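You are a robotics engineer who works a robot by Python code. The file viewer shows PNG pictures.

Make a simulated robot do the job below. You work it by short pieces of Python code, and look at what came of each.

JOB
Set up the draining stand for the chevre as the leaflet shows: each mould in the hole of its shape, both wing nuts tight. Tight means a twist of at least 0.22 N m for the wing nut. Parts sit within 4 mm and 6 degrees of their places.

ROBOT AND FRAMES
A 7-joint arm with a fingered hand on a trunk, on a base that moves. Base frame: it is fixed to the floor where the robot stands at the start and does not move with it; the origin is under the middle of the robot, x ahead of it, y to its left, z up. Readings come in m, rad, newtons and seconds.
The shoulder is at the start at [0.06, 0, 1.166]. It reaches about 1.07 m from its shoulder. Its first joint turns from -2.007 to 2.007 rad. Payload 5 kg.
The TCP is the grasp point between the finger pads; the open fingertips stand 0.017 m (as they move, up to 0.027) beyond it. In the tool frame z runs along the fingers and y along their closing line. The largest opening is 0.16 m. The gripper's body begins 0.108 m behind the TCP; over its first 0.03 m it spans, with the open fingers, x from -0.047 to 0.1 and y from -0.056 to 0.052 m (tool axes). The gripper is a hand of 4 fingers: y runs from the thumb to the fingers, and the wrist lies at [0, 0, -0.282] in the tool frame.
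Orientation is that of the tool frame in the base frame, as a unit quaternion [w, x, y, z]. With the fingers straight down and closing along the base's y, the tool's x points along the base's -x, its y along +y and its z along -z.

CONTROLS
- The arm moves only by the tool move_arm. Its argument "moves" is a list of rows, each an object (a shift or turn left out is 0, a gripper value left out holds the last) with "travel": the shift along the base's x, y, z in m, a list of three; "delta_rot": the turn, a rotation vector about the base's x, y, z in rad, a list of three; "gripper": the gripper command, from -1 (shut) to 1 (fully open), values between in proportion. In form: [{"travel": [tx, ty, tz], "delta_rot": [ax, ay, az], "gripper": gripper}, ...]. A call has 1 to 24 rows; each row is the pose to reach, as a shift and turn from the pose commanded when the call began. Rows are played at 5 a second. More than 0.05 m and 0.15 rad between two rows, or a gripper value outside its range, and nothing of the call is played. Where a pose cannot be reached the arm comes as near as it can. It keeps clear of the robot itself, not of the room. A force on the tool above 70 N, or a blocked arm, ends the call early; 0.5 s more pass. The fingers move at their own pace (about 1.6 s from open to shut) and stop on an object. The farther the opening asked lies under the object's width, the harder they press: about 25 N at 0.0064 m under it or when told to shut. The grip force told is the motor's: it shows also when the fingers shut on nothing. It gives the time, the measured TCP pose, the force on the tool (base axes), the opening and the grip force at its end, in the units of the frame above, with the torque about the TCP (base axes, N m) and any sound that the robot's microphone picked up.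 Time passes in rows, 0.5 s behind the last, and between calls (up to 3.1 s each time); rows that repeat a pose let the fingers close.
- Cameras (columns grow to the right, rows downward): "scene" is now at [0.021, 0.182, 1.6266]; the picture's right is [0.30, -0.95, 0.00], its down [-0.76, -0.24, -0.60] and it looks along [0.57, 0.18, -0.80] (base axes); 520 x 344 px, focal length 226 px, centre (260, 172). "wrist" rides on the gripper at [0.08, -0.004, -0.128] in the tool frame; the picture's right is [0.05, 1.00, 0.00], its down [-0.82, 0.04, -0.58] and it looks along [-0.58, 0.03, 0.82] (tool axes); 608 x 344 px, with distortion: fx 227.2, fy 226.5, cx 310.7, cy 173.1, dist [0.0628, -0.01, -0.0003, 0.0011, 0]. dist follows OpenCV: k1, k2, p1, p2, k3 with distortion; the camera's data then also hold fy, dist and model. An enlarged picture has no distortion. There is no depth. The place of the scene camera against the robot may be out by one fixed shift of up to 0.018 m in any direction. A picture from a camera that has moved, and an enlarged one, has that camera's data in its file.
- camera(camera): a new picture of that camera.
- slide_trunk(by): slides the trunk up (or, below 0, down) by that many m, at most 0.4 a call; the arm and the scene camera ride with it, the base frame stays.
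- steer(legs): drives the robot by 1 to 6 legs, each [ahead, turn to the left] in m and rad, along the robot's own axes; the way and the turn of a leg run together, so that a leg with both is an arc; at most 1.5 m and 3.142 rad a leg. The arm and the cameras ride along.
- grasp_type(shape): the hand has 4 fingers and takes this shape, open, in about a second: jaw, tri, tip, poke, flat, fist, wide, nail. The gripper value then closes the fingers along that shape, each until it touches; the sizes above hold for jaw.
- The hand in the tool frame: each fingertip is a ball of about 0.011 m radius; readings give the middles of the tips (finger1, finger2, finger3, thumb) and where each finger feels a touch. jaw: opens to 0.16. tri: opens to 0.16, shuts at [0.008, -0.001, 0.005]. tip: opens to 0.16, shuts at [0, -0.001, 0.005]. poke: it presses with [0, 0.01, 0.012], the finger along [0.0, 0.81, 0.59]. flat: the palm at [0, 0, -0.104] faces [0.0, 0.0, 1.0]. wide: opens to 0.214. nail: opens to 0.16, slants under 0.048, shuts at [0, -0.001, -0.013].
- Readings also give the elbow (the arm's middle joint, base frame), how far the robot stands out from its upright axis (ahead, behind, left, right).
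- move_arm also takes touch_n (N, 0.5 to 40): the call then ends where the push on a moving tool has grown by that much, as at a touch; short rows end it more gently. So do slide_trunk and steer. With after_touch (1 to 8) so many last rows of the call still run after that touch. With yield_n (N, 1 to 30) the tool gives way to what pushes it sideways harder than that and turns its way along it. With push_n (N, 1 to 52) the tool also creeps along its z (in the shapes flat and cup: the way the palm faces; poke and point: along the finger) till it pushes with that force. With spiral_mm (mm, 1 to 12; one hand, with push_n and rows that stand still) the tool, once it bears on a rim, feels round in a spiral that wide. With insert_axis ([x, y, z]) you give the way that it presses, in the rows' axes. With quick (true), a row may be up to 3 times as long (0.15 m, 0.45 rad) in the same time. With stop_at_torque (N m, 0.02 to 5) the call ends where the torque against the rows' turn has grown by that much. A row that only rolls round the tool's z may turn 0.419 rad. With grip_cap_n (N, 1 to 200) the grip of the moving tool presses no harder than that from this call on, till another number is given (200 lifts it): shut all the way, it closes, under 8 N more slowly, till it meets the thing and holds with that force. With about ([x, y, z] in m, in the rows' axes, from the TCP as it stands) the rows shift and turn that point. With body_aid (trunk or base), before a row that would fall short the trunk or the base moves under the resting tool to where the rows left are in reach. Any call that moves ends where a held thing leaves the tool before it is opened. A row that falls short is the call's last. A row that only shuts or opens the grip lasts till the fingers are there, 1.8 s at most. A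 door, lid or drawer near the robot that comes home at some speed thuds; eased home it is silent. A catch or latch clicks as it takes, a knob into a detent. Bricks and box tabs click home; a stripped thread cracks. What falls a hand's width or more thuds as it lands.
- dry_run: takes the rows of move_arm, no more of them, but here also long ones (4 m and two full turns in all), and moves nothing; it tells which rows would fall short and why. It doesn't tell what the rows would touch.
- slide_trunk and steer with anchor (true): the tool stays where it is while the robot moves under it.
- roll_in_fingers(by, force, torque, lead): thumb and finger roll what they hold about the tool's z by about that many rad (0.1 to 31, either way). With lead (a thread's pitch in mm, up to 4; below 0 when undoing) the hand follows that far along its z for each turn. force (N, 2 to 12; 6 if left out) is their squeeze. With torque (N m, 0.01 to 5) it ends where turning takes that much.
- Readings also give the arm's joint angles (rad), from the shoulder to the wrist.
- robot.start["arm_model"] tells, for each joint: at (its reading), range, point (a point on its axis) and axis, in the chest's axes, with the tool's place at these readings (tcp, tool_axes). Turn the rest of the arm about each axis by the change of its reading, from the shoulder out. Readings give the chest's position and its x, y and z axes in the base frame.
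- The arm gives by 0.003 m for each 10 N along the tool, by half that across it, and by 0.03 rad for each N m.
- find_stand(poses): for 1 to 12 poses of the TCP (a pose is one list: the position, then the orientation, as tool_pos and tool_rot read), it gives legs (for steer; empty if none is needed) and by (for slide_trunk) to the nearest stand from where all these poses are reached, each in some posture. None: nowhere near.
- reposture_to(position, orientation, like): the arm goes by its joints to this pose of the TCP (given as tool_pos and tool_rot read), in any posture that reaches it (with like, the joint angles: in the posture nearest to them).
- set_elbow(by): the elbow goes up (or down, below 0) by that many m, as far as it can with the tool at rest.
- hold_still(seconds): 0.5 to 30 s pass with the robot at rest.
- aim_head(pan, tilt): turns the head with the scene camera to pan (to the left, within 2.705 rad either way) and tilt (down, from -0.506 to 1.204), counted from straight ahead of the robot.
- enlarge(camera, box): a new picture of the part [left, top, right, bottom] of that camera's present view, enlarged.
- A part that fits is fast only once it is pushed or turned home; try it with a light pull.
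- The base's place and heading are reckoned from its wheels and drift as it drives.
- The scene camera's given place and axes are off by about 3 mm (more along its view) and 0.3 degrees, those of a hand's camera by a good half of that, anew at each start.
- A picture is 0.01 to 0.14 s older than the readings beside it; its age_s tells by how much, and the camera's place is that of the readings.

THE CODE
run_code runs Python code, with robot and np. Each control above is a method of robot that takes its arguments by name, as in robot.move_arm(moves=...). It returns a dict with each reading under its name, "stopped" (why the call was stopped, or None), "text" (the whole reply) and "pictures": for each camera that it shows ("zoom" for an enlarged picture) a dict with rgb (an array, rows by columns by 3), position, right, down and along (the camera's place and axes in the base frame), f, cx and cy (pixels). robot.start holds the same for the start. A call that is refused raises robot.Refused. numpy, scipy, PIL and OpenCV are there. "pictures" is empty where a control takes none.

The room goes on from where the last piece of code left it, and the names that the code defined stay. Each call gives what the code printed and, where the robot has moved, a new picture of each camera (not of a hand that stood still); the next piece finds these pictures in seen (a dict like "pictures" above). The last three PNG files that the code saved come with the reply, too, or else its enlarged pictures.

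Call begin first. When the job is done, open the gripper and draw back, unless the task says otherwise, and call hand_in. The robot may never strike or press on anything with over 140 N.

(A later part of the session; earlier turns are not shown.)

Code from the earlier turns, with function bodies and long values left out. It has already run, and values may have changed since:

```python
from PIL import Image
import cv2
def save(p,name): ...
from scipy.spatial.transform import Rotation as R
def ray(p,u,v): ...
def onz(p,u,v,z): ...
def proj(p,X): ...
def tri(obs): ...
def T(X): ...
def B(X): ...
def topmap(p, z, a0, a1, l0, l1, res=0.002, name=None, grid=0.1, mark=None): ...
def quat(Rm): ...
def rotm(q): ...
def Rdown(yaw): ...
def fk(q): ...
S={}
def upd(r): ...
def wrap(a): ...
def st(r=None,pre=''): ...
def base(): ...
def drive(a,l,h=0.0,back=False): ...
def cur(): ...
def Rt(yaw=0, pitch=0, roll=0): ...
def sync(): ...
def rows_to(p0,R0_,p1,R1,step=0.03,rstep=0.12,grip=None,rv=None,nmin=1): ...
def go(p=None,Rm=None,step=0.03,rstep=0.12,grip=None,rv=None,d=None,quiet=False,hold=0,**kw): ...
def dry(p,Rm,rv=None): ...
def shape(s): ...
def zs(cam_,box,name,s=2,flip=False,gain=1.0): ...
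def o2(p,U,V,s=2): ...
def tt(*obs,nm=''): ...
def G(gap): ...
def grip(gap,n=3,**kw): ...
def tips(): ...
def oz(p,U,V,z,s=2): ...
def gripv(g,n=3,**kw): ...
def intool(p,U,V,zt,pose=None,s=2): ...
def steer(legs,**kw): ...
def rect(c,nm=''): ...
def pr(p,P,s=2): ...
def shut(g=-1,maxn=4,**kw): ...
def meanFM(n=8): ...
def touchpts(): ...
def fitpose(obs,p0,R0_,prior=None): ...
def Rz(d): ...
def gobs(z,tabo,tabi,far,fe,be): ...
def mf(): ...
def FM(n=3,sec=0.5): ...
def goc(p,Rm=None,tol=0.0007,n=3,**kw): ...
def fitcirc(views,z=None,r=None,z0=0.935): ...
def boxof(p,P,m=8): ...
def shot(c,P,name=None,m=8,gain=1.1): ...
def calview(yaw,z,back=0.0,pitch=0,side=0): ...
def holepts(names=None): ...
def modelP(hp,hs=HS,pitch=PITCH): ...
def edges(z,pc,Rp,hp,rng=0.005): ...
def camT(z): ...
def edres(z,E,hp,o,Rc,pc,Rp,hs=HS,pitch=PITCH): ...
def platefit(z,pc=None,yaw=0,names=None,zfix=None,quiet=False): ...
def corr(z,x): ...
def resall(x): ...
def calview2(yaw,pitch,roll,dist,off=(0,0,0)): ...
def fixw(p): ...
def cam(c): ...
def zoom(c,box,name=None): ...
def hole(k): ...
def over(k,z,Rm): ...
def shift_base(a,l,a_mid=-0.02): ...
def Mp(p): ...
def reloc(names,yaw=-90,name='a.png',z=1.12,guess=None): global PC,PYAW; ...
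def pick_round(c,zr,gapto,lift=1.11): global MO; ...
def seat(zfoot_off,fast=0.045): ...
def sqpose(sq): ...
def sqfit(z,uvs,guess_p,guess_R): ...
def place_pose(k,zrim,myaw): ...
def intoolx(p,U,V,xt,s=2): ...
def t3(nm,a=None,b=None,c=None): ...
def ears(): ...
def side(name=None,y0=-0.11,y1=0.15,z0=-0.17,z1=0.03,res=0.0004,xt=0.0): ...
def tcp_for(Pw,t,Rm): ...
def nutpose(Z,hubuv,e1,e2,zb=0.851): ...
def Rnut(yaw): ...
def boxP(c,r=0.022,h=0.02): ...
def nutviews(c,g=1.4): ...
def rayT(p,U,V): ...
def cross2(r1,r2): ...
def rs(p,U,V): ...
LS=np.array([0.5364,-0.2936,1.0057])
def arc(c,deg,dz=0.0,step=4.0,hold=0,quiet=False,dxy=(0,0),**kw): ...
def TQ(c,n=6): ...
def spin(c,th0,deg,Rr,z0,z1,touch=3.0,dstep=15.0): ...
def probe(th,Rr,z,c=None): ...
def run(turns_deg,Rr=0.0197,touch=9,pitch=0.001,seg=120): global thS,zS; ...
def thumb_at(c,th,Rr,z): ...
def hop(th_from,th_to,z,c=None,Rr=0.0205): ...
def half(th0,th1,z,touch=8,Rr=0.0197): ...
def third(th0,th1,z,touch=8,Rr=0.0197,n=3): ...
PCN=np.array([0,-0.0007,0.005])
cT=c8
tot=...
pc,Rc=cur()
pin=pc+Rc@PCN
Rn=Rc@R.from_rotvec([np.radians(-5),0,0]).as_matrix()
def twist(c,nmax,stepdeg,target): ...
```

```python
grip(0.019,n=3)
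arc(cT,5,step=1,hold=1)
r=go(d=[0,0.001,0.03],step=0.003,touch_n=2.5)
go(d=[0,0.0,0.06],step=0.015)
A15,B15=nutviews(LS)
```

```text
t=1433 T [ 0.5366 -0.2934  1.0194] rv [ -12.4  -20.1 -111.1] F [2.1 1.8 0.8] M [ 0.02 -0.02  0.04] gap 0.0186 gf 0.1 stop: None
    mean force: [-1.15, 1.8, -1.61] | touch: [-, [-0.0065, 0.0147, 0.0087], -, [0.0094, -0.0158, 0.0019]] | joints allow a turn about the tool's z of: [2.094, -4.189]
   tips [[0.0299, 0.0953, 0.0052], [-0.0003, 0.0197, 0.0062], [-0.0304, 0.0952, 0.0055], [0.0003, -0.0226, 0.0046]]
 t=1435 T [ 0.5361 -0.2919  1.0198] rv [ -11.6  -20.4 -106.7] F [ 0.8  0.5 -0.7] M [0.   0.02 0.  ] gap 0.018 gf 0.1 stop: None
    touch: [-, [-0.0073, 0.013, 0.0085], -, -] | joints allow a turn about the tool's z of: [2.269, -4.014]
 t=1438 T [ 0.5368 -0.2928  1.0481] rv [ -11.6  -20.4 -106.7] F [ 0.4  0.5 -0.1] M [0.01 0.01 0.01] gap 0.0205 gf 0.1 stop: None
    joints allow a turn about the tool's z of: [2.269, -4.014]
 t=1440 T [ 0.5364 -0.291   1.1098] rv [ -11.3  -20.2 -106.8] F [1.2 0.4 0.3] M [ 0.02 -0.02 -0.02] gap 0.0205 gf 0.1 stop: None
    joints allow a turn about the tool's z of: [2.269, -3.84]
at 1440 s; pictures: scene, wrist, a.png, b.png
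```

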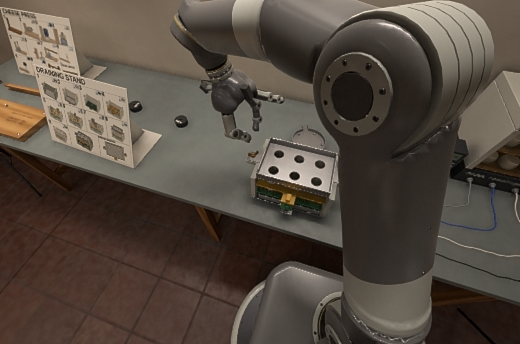

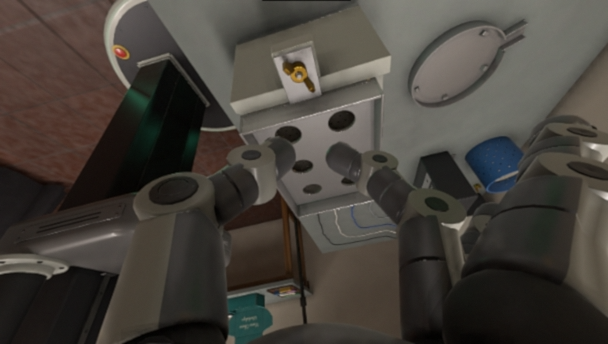

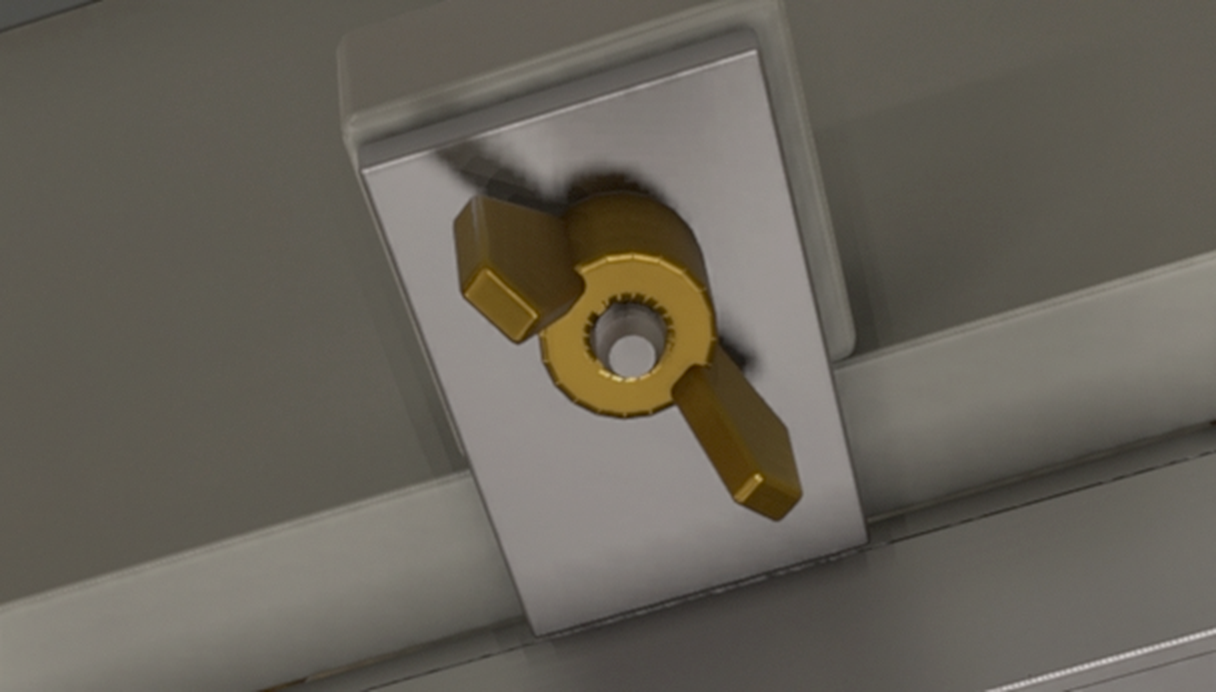

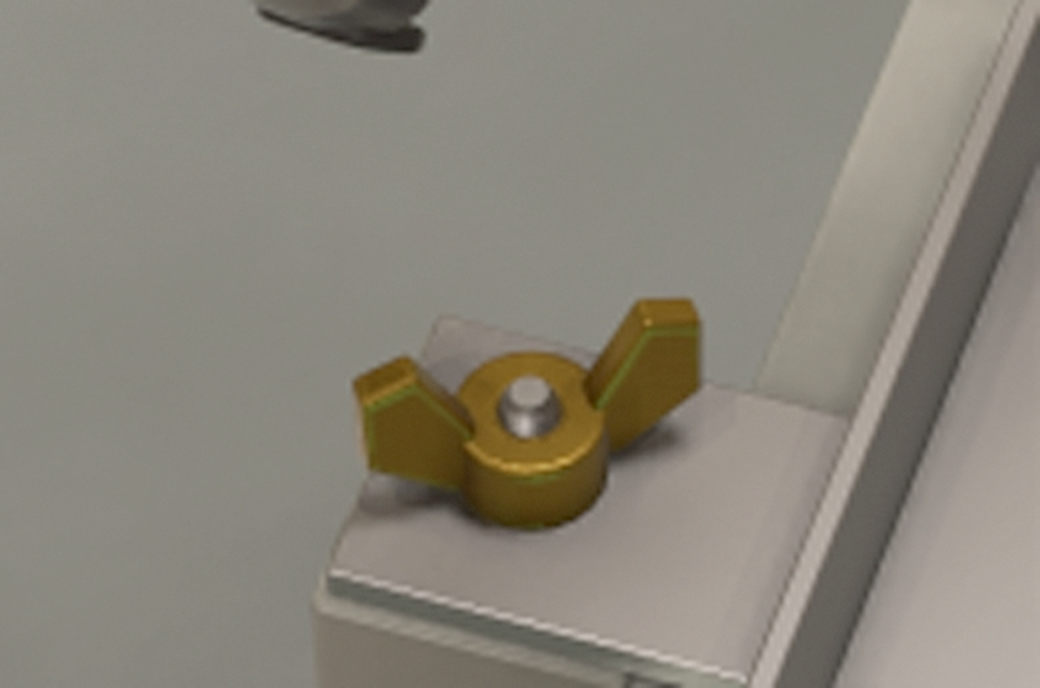

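```python
shape('jaw')
upd(robot.aim_head(pan=-0.3,tilt=0.8))
go([0.70,-0.55,1.15],Rt(-90,0,0),step=0.03,quiet=True)
dry([0.87,-0.82,1.10],Rt(-90,0,0))
go([0.87,-0.82,1.12],Rt(-90,0,0),step=0.02,hold=2,touch_n=5)
P2=[[0.93,-0.91,0.85],[1.01,-0.99,0.87],[0.93,-0.99,0.85],[1.01,-0.91,0.87]]
Y0=cam('wrist'); Image.fromarray(cv2.resize((255*(Y0['rgb']/255.)**(1/1.4)).astype(np.uint8),None,fx=2,fy=2,interpolation=cv2.INTER_CUBIC)).save('b.png')
Y1=shot('wrist',P2,'a.png',m=6,gain=1.5)
```

```text
t=1441 T [ 0.5359 -0.291   1.1095] rv [ -11.1  -20.2 -106.9] F [-0.   0.3  0.6] M [ 0.01  0.   -0.03] gap 0.1597 gf 0.1 stop: None
[[0.0305, 0.0917, 0.0059], [0.0, 0.0863, 0.0071], [-0.0311, 0.0918, 0.0058], [-0.0001, -0.0877, 0.0059]]
would fall short: row 1 (row 1: the arm is stretched; short by 0.009 m and 0.0 rad; the last pose is in reach with the trunk moved by 0.05 m; with body_aid the robot looks for a place from which the rows are in reach)
fingertips at the last pose, as now bent (base frame): [[1.242, -0.025, 1.094], [1.261, -0.048, 1.094], [1.28, -0.071, 1.095], [1.117, -0.162, 1.097]]
  ! off by [-0.0109  0.019   0.0027] [ 0.     -0.      0.0312]
 t=1457 T [ 0.8591 -0.801   1.1227] rv [  0.   0. -90.] F [ 0.1  0.2 -0.3] M [-0.02  0.01  0.02] gap 0.1598 gf 0.1 stop: None
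    out of reach, approached as far as the arm can: row 17 (row 17: the arm is stretched; short by 0.02 m and 0.0 rad) | joints allow a turn about the tool's z of: [4.014, -1.92]
at 1457 s; pictures: scene, wrist, b.png, a.png
```

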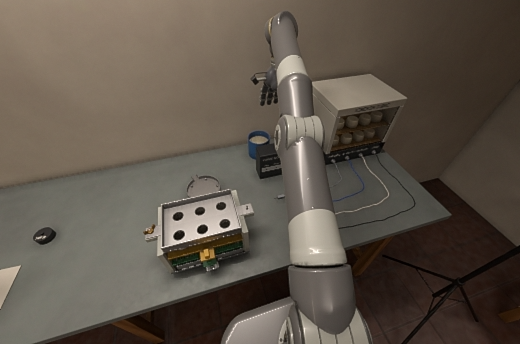

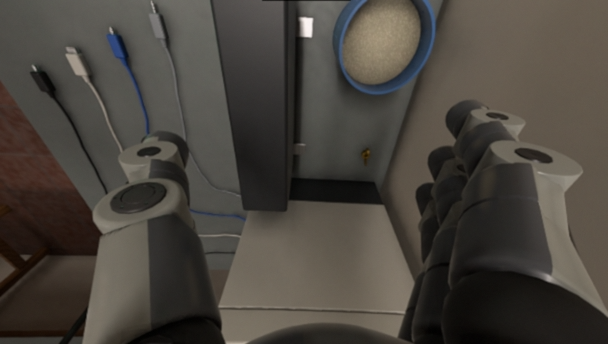

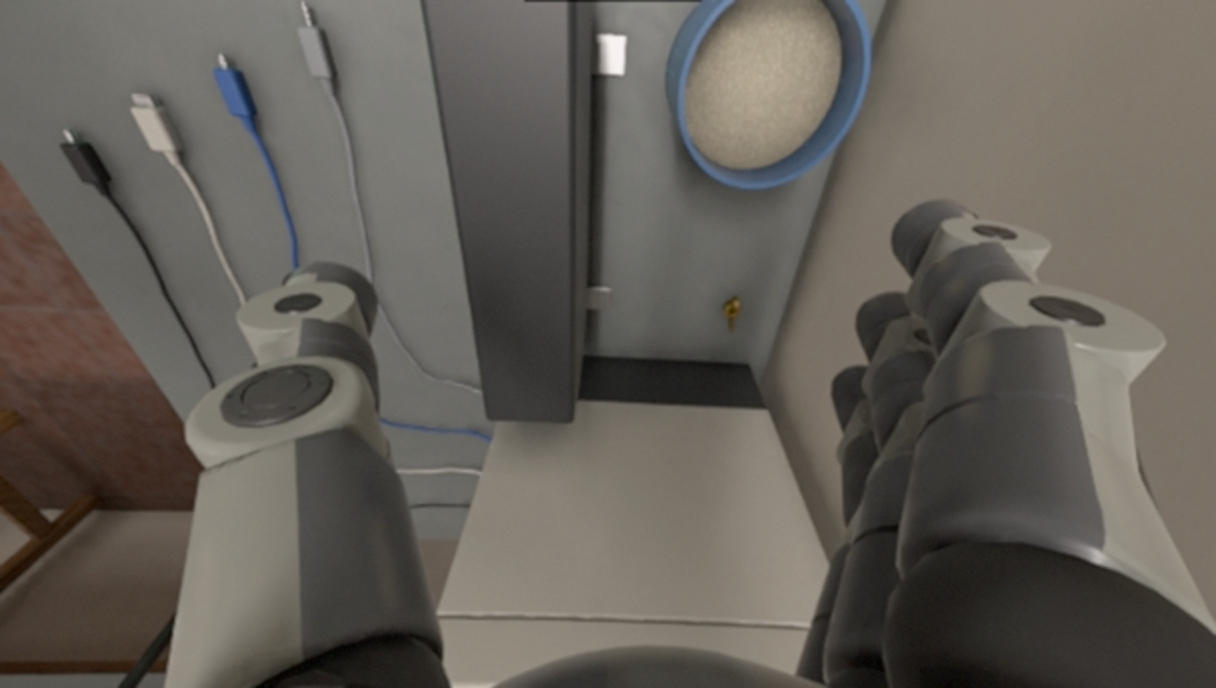

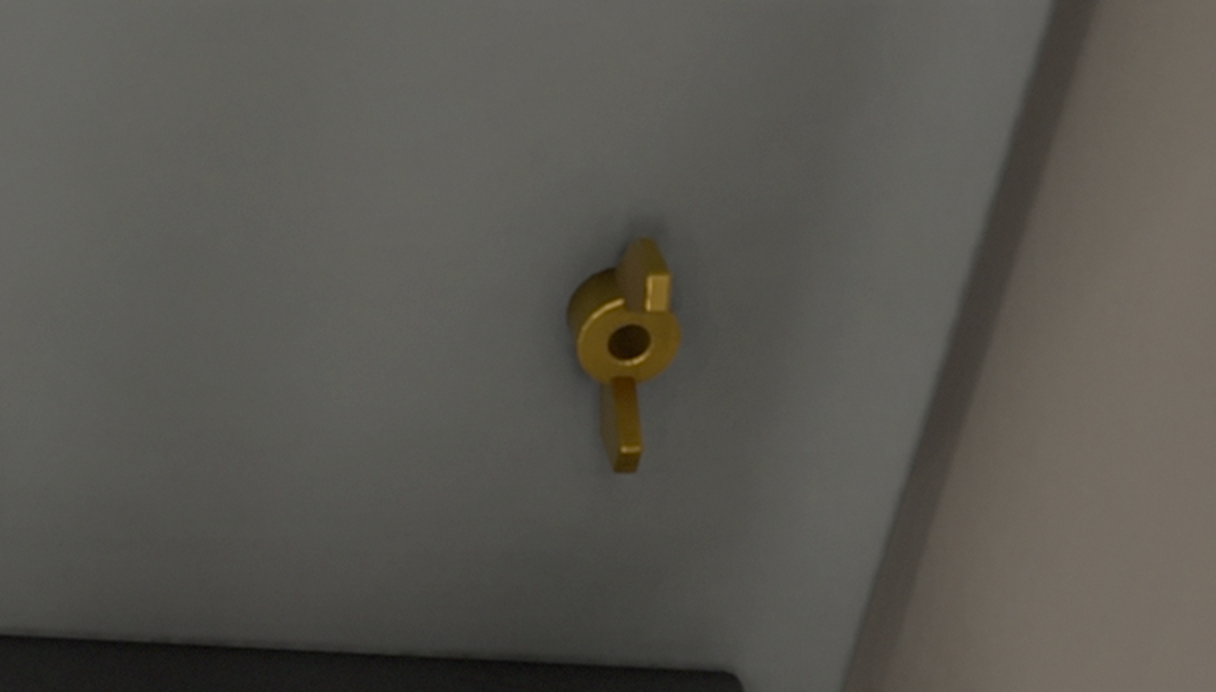

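```python
sync()
nutpose(Y1,(629,342),(658,292),(627,459))
print('bench back edge',oz(Y1,1053,5,0.851),oz(Y1,838,690,0.851),'2nd line',oz(Y1,1100,5,0.851),oz(Y1,880,690,0.851))
print('plinth',oz(Y1,0,635,0.851),oz(Y1,735,672,0.851))
print('box top',oz(Y0,488,420,0.987),oz(Y0,573,422,0.987),oz(Y0,425,5,0.987),oz(Y0,570,5,0.987))
print('box feet',oz(Y0,626,36,0.853),oz(Y0,623,76,0.853),oz(Y0,611,288,0.853),oz(Y0,608,310,0.853))
print('mould',[oz(Y0,*u_,0.96) for u_ in [(677,100),(752,190),(871,55)]])
def onl(p,U,V,l):
    o,d=rayT(p,U,V); return o+d*(l-o[1])/d[1]
lc=oz(Y1,400,655,0.851)[1]
print('cave side',[onl(Y0,*u_,lc) for u_ in [(767,408),(498,422),(438,614),(810,626),(600,685)]])
YS=zs('scene',[230,60,420,200],'a.png',gain=1.2)
```

```text
hub [ 0.9751 -0.9474  0.8597] mid [ 0.975  -0.9472  0.8704] len 0.029514756928622373 dir of e1 (deg from +a) 92.07098482198577
bench back edge [ 1.0289 -0.8924  0.851 ] [ 1.027  -1.0191  0.851 ] 2nd line [ 1.0358 -0.892   0.851 ] [ 1.0342 -1.0187  0.851 ]
plinth [ 0.8827 -1.0149  0.851 ] [ 1.0085 -1.0162  0.851 ]
box top [ 0.7635 -0.981   0.987 ] [ 0.8296 -0.9801  0.987 ] [ 0.7668 -0.7244  0.987 ] [ 0.831  -0.7201  0.987 ]
box feet [ 0.8579 -0.7329  0.853 ] [ 0.8571 -0.7563  0.853 ] [ 0.8551 -0.9305  0.853 ] [ 0.8531 -0.9553  0.853 ]
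mould [array([ 0.8865, -0.7571,  0.96  ]), array([ 0.9385, -0.8028,  0.96  ]), array([ 0.9837, -0.7334,  0.96  ])]
cave side [array([ 1.0089, -1.0156,  0.922 ]), array([ 0.7605, -1.0156,  0.9542]), array([ 0.7615, -1.0156,  1.1122]), array([ 0.9824, -1.0156,  1.1134]), array([ 0.858 , -1.0156,  1.1459])]
at 1457 s; pictures: a.png
```

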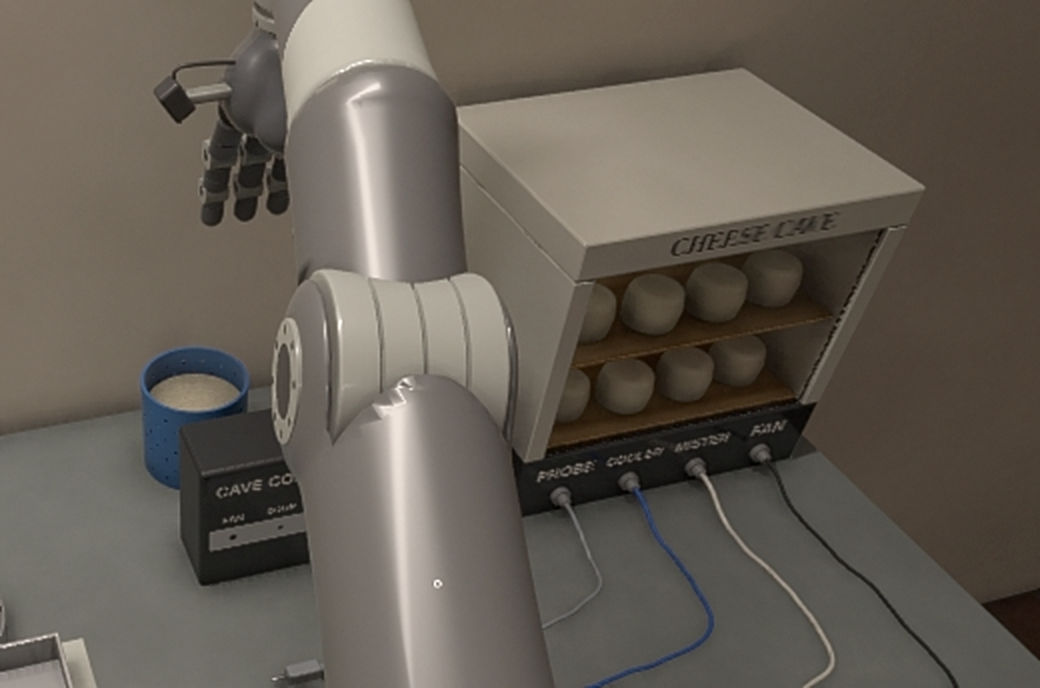

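```python
go([0.62,-0.66,1.22],Rt(0,0,0),step=0.03)
go([0.55,-0.45,1.22],Rt(0,0,0),step=0.03)
r=upd(robot.aim_head(pan=-1.35,tilt=1.1))
p=cam('scene'); topmap(p,0.0,-0.5,0.7,-1.7,-0.5,res=0.0015,name='a.png',grid=0.1)
print(base(),S['stands out'])
```

```text
t=1461 T [ 0.6186 -0.6608  1.2174] rv [ 0.1 -0.1  0.4] F [ 0.   0.2 -0.1] M [-0.03  0.01  0.02] gap 0.1598 gf 0.2 stop: None
    joints allow a turn about the tool's z of: [5.061, -0.873]
 t=1463 T [ 0.5491 -0.4487  1.2186] rv [-0.1 -0.1  0.2] F [ 0.9 -0.7 -0.3] M [-0.05  0.02  0.  ] gap 0.1598 gf 0.0 stop: None
    joints allow a turn about the tool's z of: [4.538, -1.222]
(array([ 0.0843, -0.6228]), 0.0009999999999998899) [0.516, 0.302, 0.345, 0.345]
at 1464 s; pictures: scene, wrist, a.png
```

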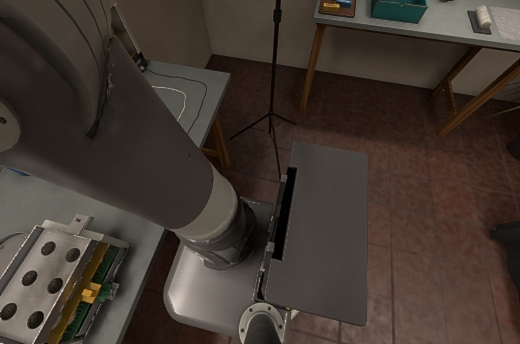

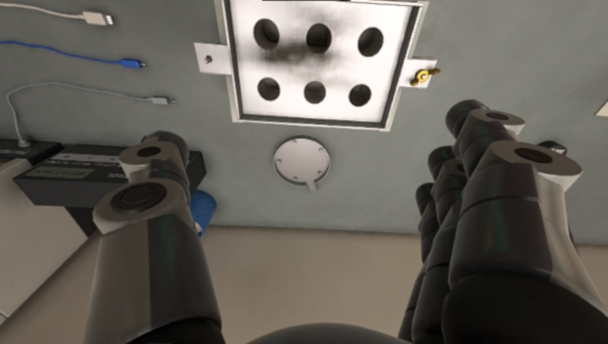

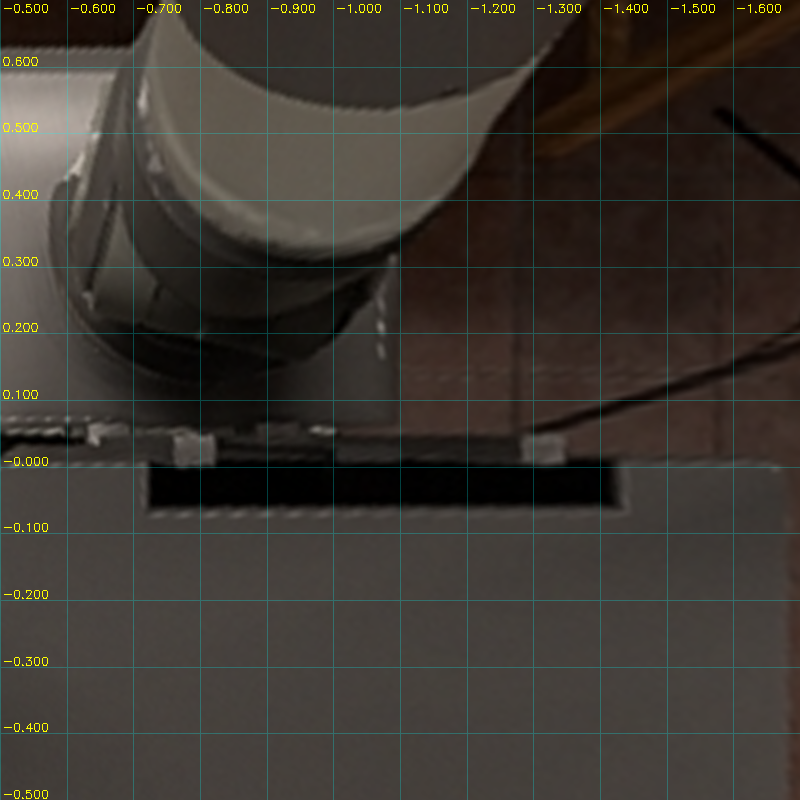

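```python
r=upd(robot.slide_trunk(by=0.05)); sync()
upd(robot.aim_head(pan=-0.2,tilt=0.85))
steer([[0.0,-0.9],[0.17,0.0],[0.0,0.9]])
print(S['chest position'])
dry([0.94,-0.92,0.875],Rt(15,8,5))
```

```text
t=1473 T [ 0.6502 -0.5754  1.2679] rv [0.  0.1 1.4] F [ 0.3 -0.2  0.9] M [0.01 0.01 0.04] gap 0.1598 gf 0.0 stop: None
base (array([ 0.1895, -0.7636]), 0.016000000000000014)
[0.6196, -0.48, 1.1845]
every row is in reach
fingertips at the last pose, as now bent (base frame): [[1.216, -0.109, 0.872], [1.234, -0.085, 0.876], [1.251, -0.061, 0.881], [1.381, -0.193, 0.863]]
at 1473 s; pictures: scene, wrist
```

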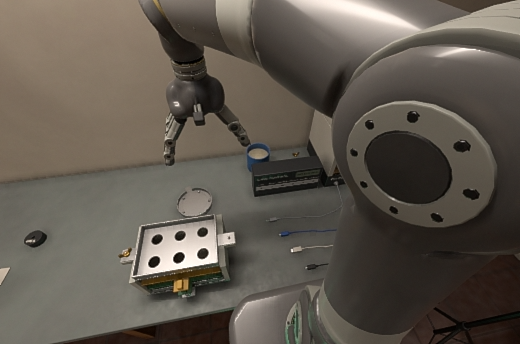

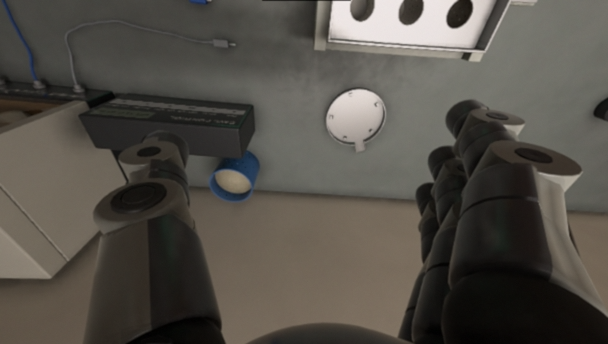

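```python
grip(0.095,n=4,grip_cap_n=200)
Rp=Rt(15,8,5)
go([0.80,-0.80,1.22],Rp,step=0.03,quiet=True)
go([0.91,-0.88,1.10],Rt(5,-5,0),step=0.02,touch_n=4,hold=2)
print(T(S['elbow']),S['joint angles'])
Y2=cam('wrist'); Image.fromarray(cv2.resize((255*(Y2['rgb']/255.)**(1/1.4)).astype(np.uint8),None,fx=2,fy=2,interpolation=cv2.INTER_CUBIC)).save('b.png')
Y3=shot('wrist',[[0.92,-0.89,0.85],[1.04,-1.03,0.87],[0.92,-1.03,0.85],[1.04,-0.89,0.87]],'a.png',m=4,gain=1.5)
```

```text
t=1476 T [ 0.6503 -0.5757  1.2679] rv [0.1 0.1 1.4] F [ 0.3 -0.3 -0.1] M [-0.01 -0.    0.  ] gap 0.0941 gf 0.0 stop: None
    mean force: [0.11, 0.12, 0.14] | joints allow a turn about the tool's z of: [4.538, -1.222]
   tips [[0.0306, 0.0585, 0.0059], [-0.0003, 0.058, 0.0058], [-0.0309, 0.0585, 0.0058], [-0.0002, -0.0582, 0.0056]]
 t=1486 T [ 0.9112 -0.8787  1.0994] rv [-0.4  4.8  4.8] F [-0.1 -0.3  1.3] M [ 0.03 -0.02  0.  ] gap 0.0942 gf 0.0 stop: None
    mean force: [-0.23, 0.0, 0.31] | joints allow a turn about the tool's z of: [6.283, -0.873]
[ 0.5432 -0.844   1.4253] [0.335, 0.81, 0.298, 1.0, -0.766, 1.733, -2.244]
at 1486 s; pictures: scene, wrist, b.png, a.png
```

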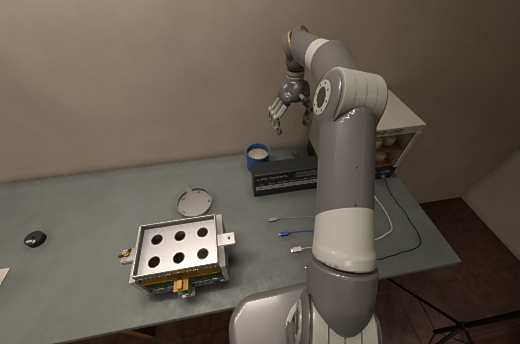

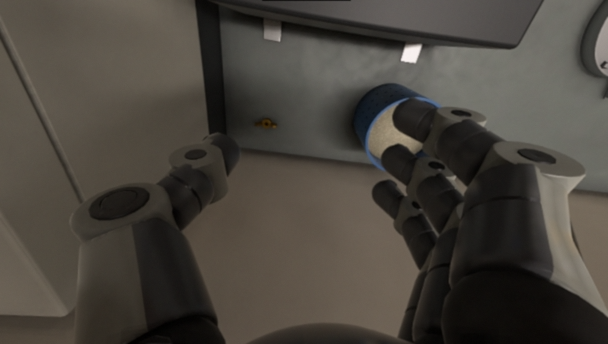

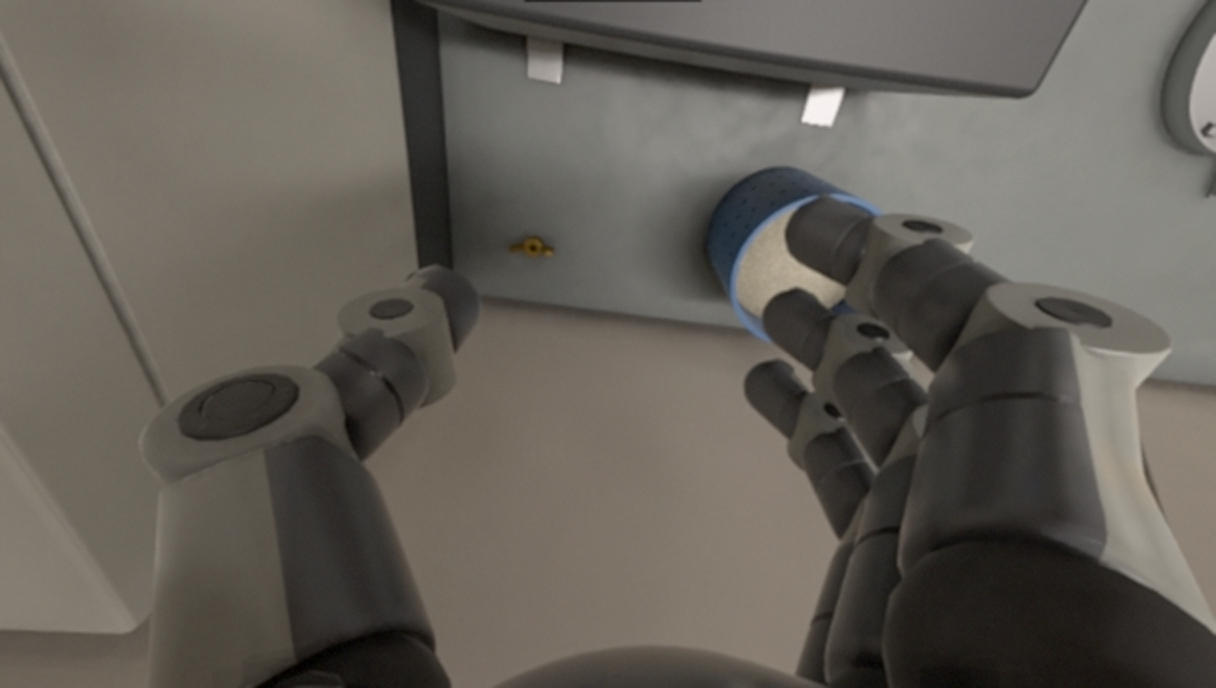

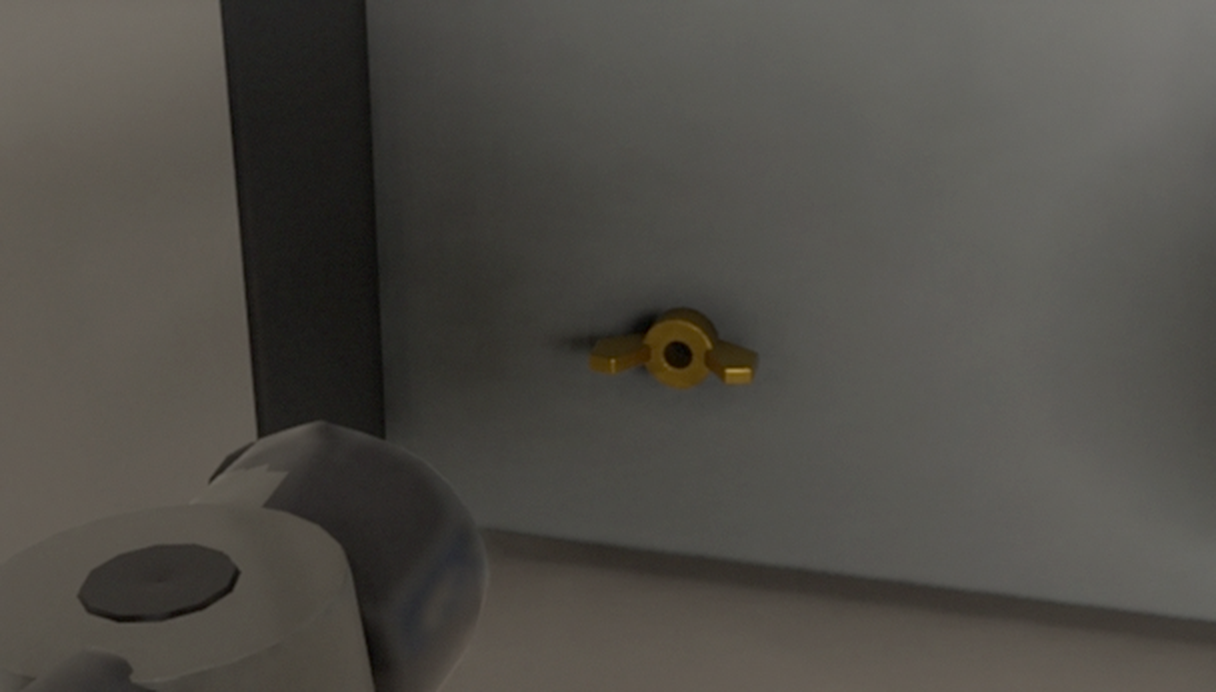

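```python
h2,a2=nutpose(Y3,(678,354),(739,376),(602,365))
print('bench back edge',oz(Y3,490,528,0.851),oz(Y3,1200,620,0.851))
print('plinth',oz(Y3,366,5,0.851),oz(Y3,385,435,0.851))
print('mould base',[oz(Y2,*u_,0.851) for u_ in [(708,245),(730,188),(780,167)]]); fitcirc([(Y2,[(708,245),(712,215),(730,188),(755,172),(780,167)])],z=0.851)
for z in (0.93,0.945,0.96): fitcirc([(Y2,[(729,290),(742,250),(775,213),(825,195),(875,207),(750,327)])],z=z)
print('box top back',oz(Y2,1030,96,0.987),oz(Y2,700,57,0.987),oz(Y2,430,5,0.987))
print('cave top',[onl(Y2,*u_,oz(Y3,375,220,0.851)[1]) for u_ in [(130,632),(0,430),(165,400),(5,50)]])
```

```text
hub [ 0.9742 -0.9445  0.8597] mid [ 0.9744 -0.9444  0.8704] len 0.029675357598759583 dir of e1 (deg from +a) 92.83590075772467
bench back edge [ 1.0267 -0.9893  0.851 ] [ 1.0284 -0.8148  0.851 ]
plinth [ 0.9114 -1.0123  0.851 ] [ 1.006  -1.0132  0.851 ]
mould base [array([ 0.9548, -0.7989,  0.851 ]), array([ 0.9075, -0.7925,  0.851 ]), array([ 0.8878, -0.7585,  0.851 ])]
circle [ 0.937  -0.7526  0.9087  0.0496] rms 0.06
circle [ 0.9444 -0.742   0.8596  0.0544] rms 0.82
circle [ 0.9394 -0.7493  0.945   0.0517] rms 0.78
circle [ 0.9343 -0.7566  0.96    0.0489] rms 0.74
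box top back [ 0.8312 -0.7052  0.987 ] [ 0.833  -0.8544  0.987 ] [ 0.8313 -0.97    0.987 ]
cave top [array([ 1.0077, -1.0128,  1.1479]), array([ 0.9309, -1.0128,  1.1462]), array([ 0.9482, -1.0128,  1.113 ]), array([ 0.8592, -1.0128,  1.1114])]
at 1486 s; pictures: none, as the robot has not moved
```

```python
Rp=Rt(15,6,2); tT=np.array([-0.0002,-0.0582,0.0056])
go(tcp_for([0.975,-0.945,1.08],tT,Rp),Rp,step=0.01,touch_n=3,quiet=True)
r=go(tcp_for([0.980,-0.952,0.93],tT,Rp),Rp,step=0.005,touch_n=2.5,hold=1)
print(tips(),T(S['elbow']))
if not r['stopped']: r=go(tcp_for([0.992,-0.9615,0.895],tT,Rp),Rp,step=0.003,touch_n=2,hold=2)
print(tips())
PN2=[[0.94,-0.91,0.85],[1.01,-0.99,0.87],[0.94,-0.99,0.85],[1.01,-0.91,0.87]]
Y4=shot('wrist',PN2,'a.png',m=6,gain=1.7)
YS=zs('scene',[230,50,380,190],'b.png',gain=1.3)
```

```text
t=1496 T [ 0.9644 -0.8945  0.9372] rv [ 2.4 -5.8 14.9] F [0.1 0.1 0. ] M [-0.04  0.02 -0.03] gap 0.0942 gf 0.0 stop: None
    joints allow a turn about the tool's z of: [6.109, -0.873]
[[ 0.9204 -0.8455  0.9297]
 [ 0.9502 -0.8381  0.9331]
 [ 0.9795 -0.8299  0.9363]
 [ 0.98   -0.9521  0.9303]] [ 0.5662 -0.8917  1.3617]
 t=1499 T [ 0.9755 -0.9034  0.9021] rv [ 2.4 -5.8 14.8] F [ 0.6  1.1 -0.3] M [ 0.02 -0.01 -0.01] gap 0.0942 gf 0.0 stop: None
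    mean force: [0.14, 0.0, -0.43] | joints allow a turn about the tool's z of: [5.934, -0.873]
[[ 0.9316 -0.8543  0.8946]
 [ 0.9614 -0.847   0.898 ]
 [ 0.9907 -0.8388  0.9012]
 [ 0.991  -0.961   0.8952]]
at 1499 s; pictures: scene, wrist, a.png, b.png
```

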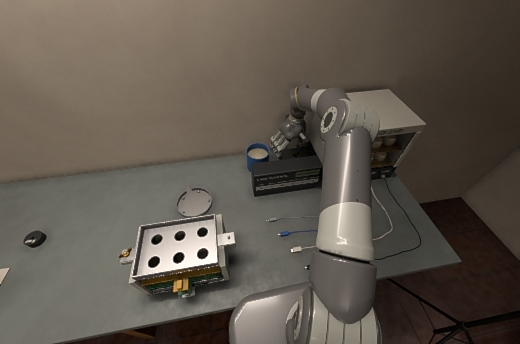

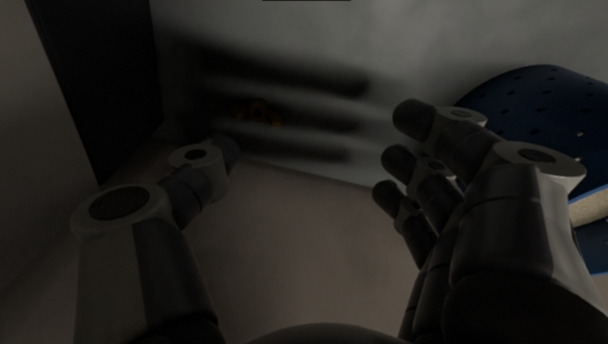

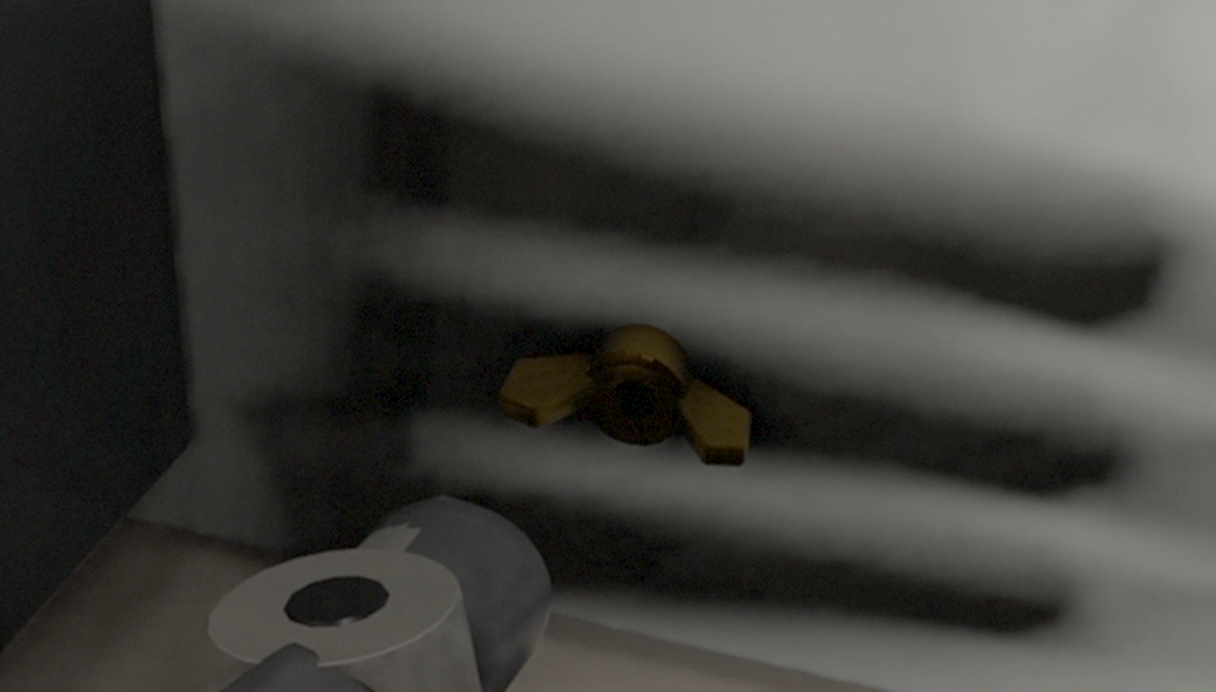

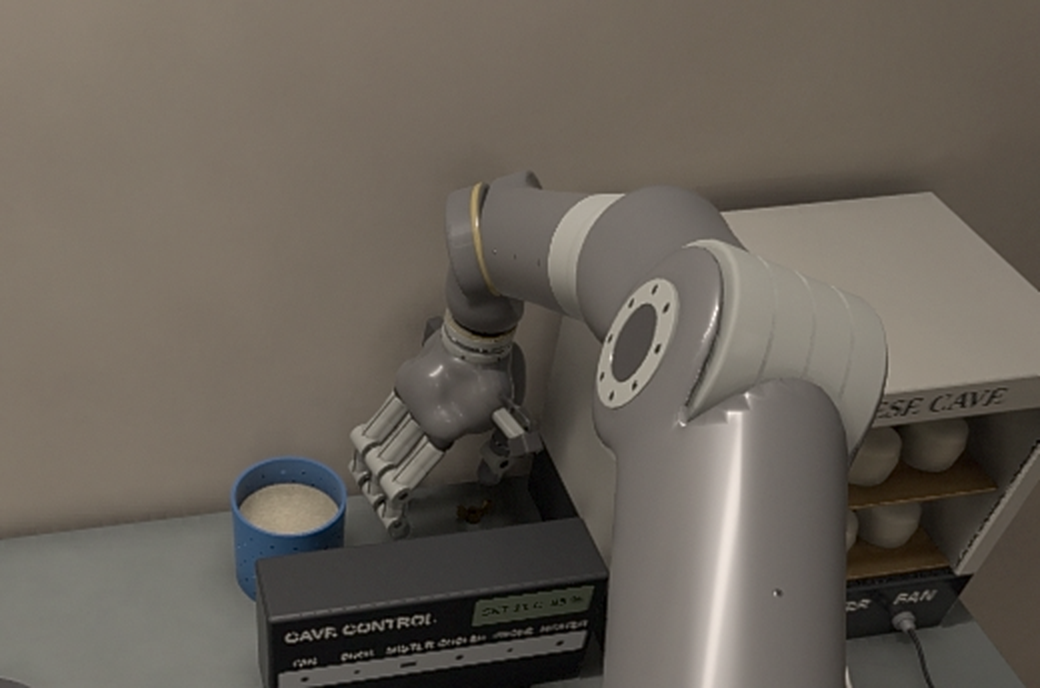

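```python
h2,a2=nutpose(Y4,(636,399),(724,456),(520,413))
r=go(tcp_for([h2[0]+0.0175,h2[1]-0.0175,0.867],tT,Rp),Rp,step=0.002,touch_n=2,hold=1)
print(tips())
if not r['stopped']:
    r=go(tcp_for([h2[0]-0.004,h2[1]-0.0195,0.867],tT,Rp),Rp,step=0.002,touch_n=2,hold=1)
    print(tips()[3])
Y5=shot('wrist',PN2,'a.png',m=6,gain=2.0)
```

```text
hub [ 0.9744 -0.9449  0.8597] mid [ 0.9748 -0.9451  0.8704] len 0.029312648707474093 dir of e1 (deg from +a) 93.51068675391862
 t=1502 T [ 0.9757 -0.9057  0.8746] rv [ 2.5 -5.9 15. ] F [-0.4  0.7 -0.7] M [-0.    0.01 -0.02] gap 0.0942 gf 0.1 stop: None
    joints allow a turn about the tool's z of: [5.934, -0.873]
[[ 0.9316 -0.8568  0.8672]
 [ 0.9614 -0.8494  0.8706]
 [ 0.9906 -0.841   0.8738]
 [ 0.9914 -0.9632  0.8676]]
 t=1505 T [ 0.9542 -0.9067  0.8753] rv [ 2.5 -5.8 14.9] F [ 0.   0.5 -0.5] M [ 0.02 -0.03 -0.01] gap 0.0942 gf 0.1 stop: None
    joints allow a turn about the tool's z of: [6.109, -0.873]
[ 0.9697 -0.9643  0.8683]
at 1505 s; pictures: scene, wrist, a.png
```

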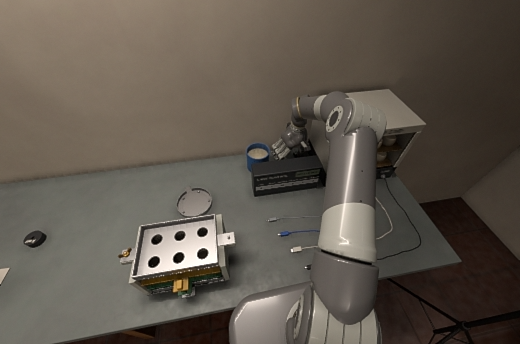

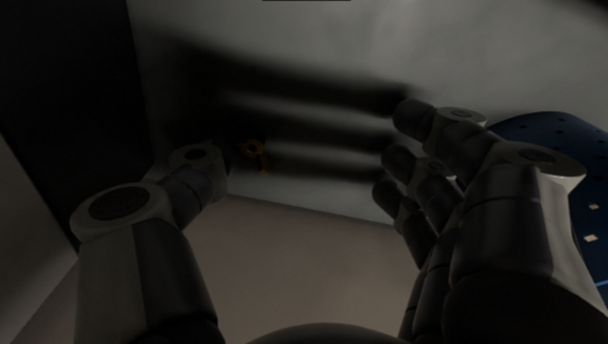

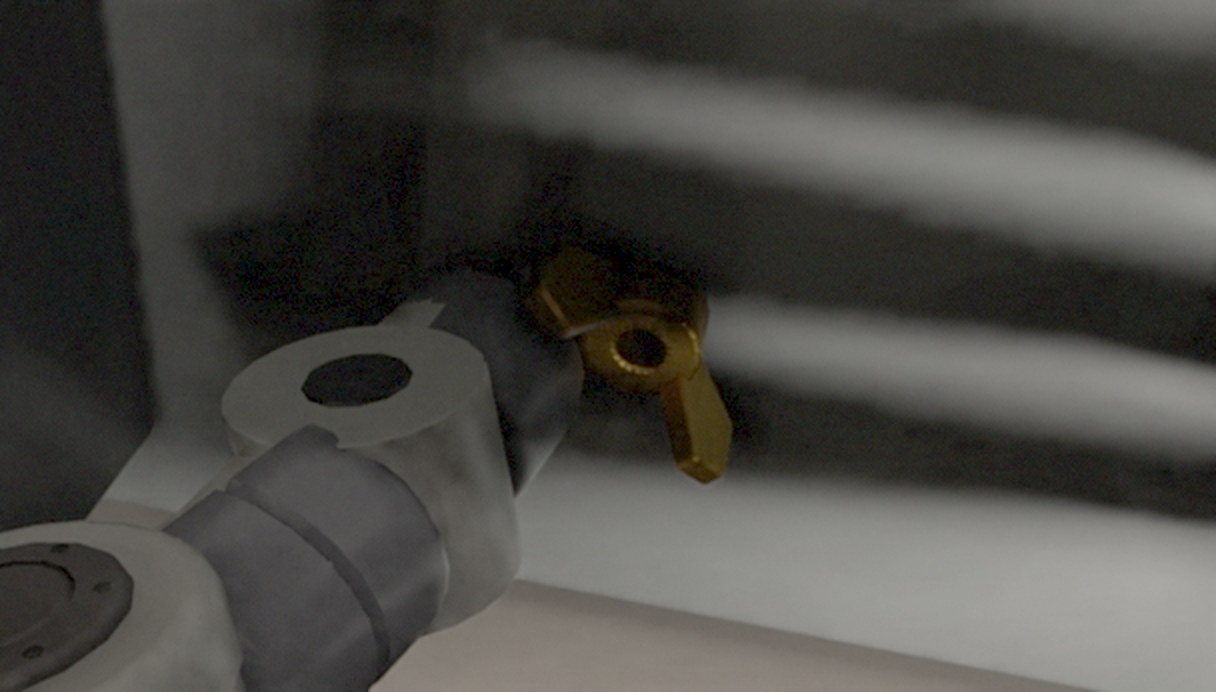

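```python
h2,a2=nutpose(Y5,(640,348),(700,470),(548,312))
r=go(tcp_for([h2[0]-0.009,h2[1]-0.0155,0.8665],tT,Rp),Rp,step=0.002,touch_n=2,quiet=True)
r=go(tcp_for([h2[0]-0.0135,h2[1]-0.008,0.8665],tT,Rp),Rp,step=0.002,touch_n=2,hold=1)
print(tips()[3])
Y5=shot('wrist',PN2,'a.png',m=6,gain=2.0)
```

```text
hub [ 0.9657 -0.9455  0.8597] mid [ 0.9654 -0.9452  0.8704] len 0.029162269131934985 dir of e1 (deg from +a) 47.831562409400874
 t=1508 T [ 0.9357 -0.8983  0.8751] rv [ 2.5 -5.8 14.9] F [ 0.4 -0.5  0.2] M [ 0.   -0.01  0.  ] gap 0.0942 gf 0.0 stop: None
    joints allow a turn about the tool's z of: [6.109, -1.047]
[ 0.9513 -0.9558  0.8681]
at 1508 s; pictures: scene, wrist, a.png
```

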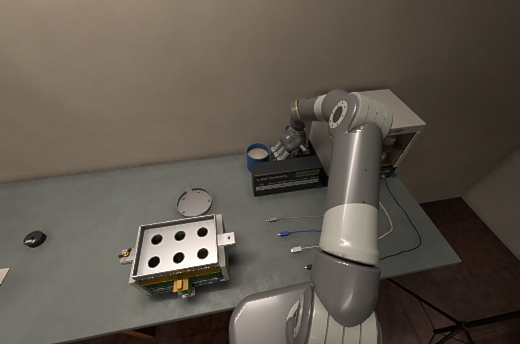

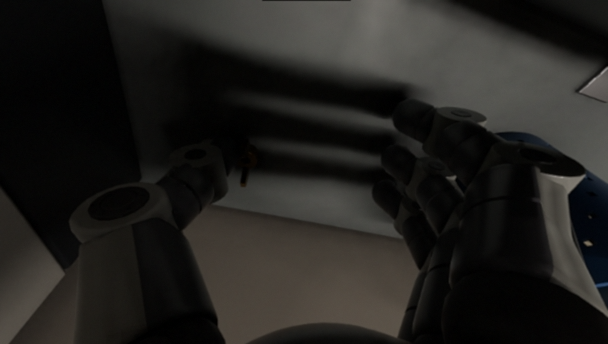

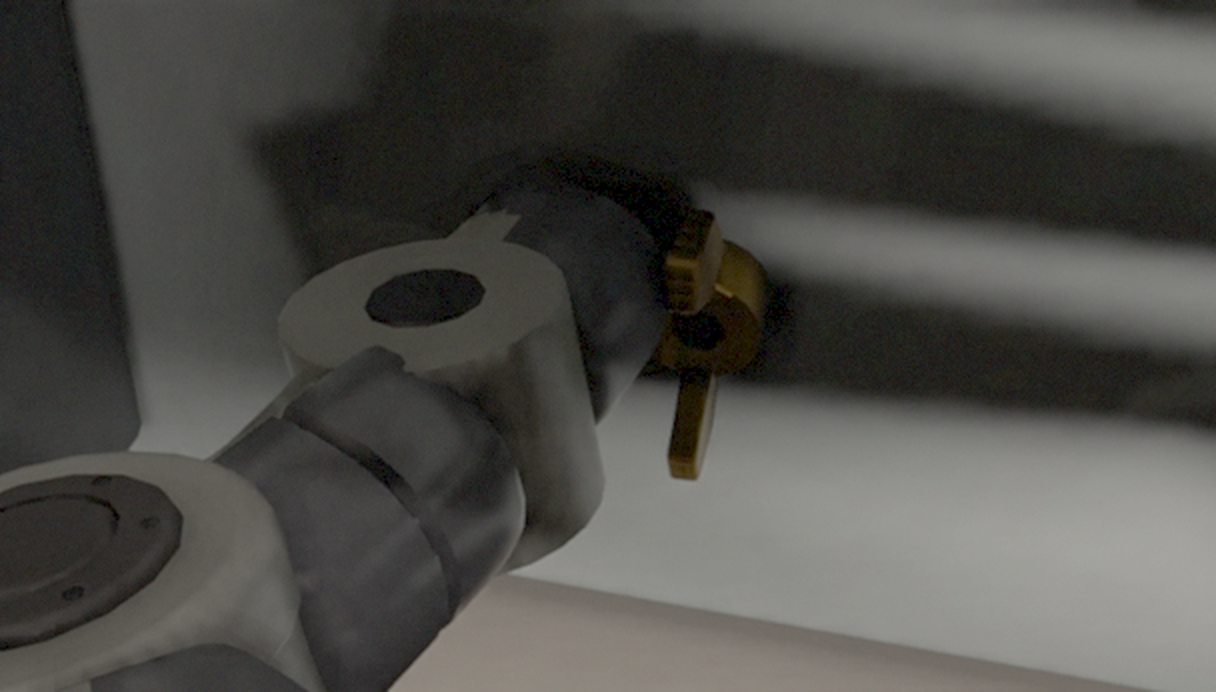

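```python
h2,a2=nutpose(Y5,(699,330),(684,470),(683,285))
go(d=[0,-0.003,0.003],step=0.002,quiet=True)
go(d=[0,0,0.028],step=0.005,quiet=True)
grip(0.06,n=3)
tT=np.array([0,-0.0425,0.004])
u=np.array([np.cos(np.radians(a2)),np.sin(np.radians(a2)),0]); v=np.array([-u[1],u[0],0])
p0=np.array([h2[0],h2[1],0.8675])-0.022*v
go(tcp_for(p0+[0,0,0.028],tT,Rp),Rp,step=0.003,touch_n=2,quiet=True)
r=go(tcp_for(p0,tT,Rp),Rp,step=0.002,touch_n=2,hold=1)
print(p0,tips()[3])
if not r['stopped']: r=go(d=0.020*v,step=0.0015,touch_n=2,hold=1)
print(tips())
Y6=shot('wrist',PN2,'a.png',m=6,gain=2.0)
```

```text
hub [ 0.9605 -0.9388  0.8597] mid [ 0.9603 -0.9387  0.8704] len 0.030045038132528068 dir of e1 (deg from +a) 7.004592519325305
 t=1512 T [ 0.9355 -0.9003  0.9033] rv [ 2.5 -5.8 14.9] F [0.5 0.1 0.5] M [0. 0. 0.] gap 0.0591 gf 0.1 stop: None
    mean force: [0.04, 0.09, -0.06] | joints allow a turn about the tool's z of: [6.283, -1.047]
   tips [[0.0305, 0.0403, 0.0055], [0.0002, 0.0399, 0.0057], [-0.0301, 0.0397, 0.0056], [-0.0002, -0.0431, 0.0037]]
 t=1518 T [ 0.9509 -0.9194  0.8732] rv [ 2.5 -5.8 14.9] F [ 0.2 -0.5 -0.6] M [ 0.02 -0.    0.01] gap 0.0591 gf 0.1 stop: None
    joints allow a turn about the tool's z of: [6.109, -0.873]
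[ 0.9632 -0.9606  0.8675] [ 0.9626 -0.9608  0.8683]
 t=1521 T [ 0.9483 -0.8996  0.8738] rv [ 2.7 -6.  15.3] F [ 0.7 -0.2 -1. ] M [-0.01 -0.01 -0.04] gap 0.0591 gf 0.1 stop: None
    joints allow a turn about the tool's z of: [6.109, -0.873]
[[ 0.9089 -0.8684  0.8663]
 [ 0.9381 -0.8608  0.8694]
 [ 0.9672 -0.8531  0.8728]
 [ 0.9603 -0.9408  0.8688]]
at 1521 s; pictures: scene, wrist, a.png
```

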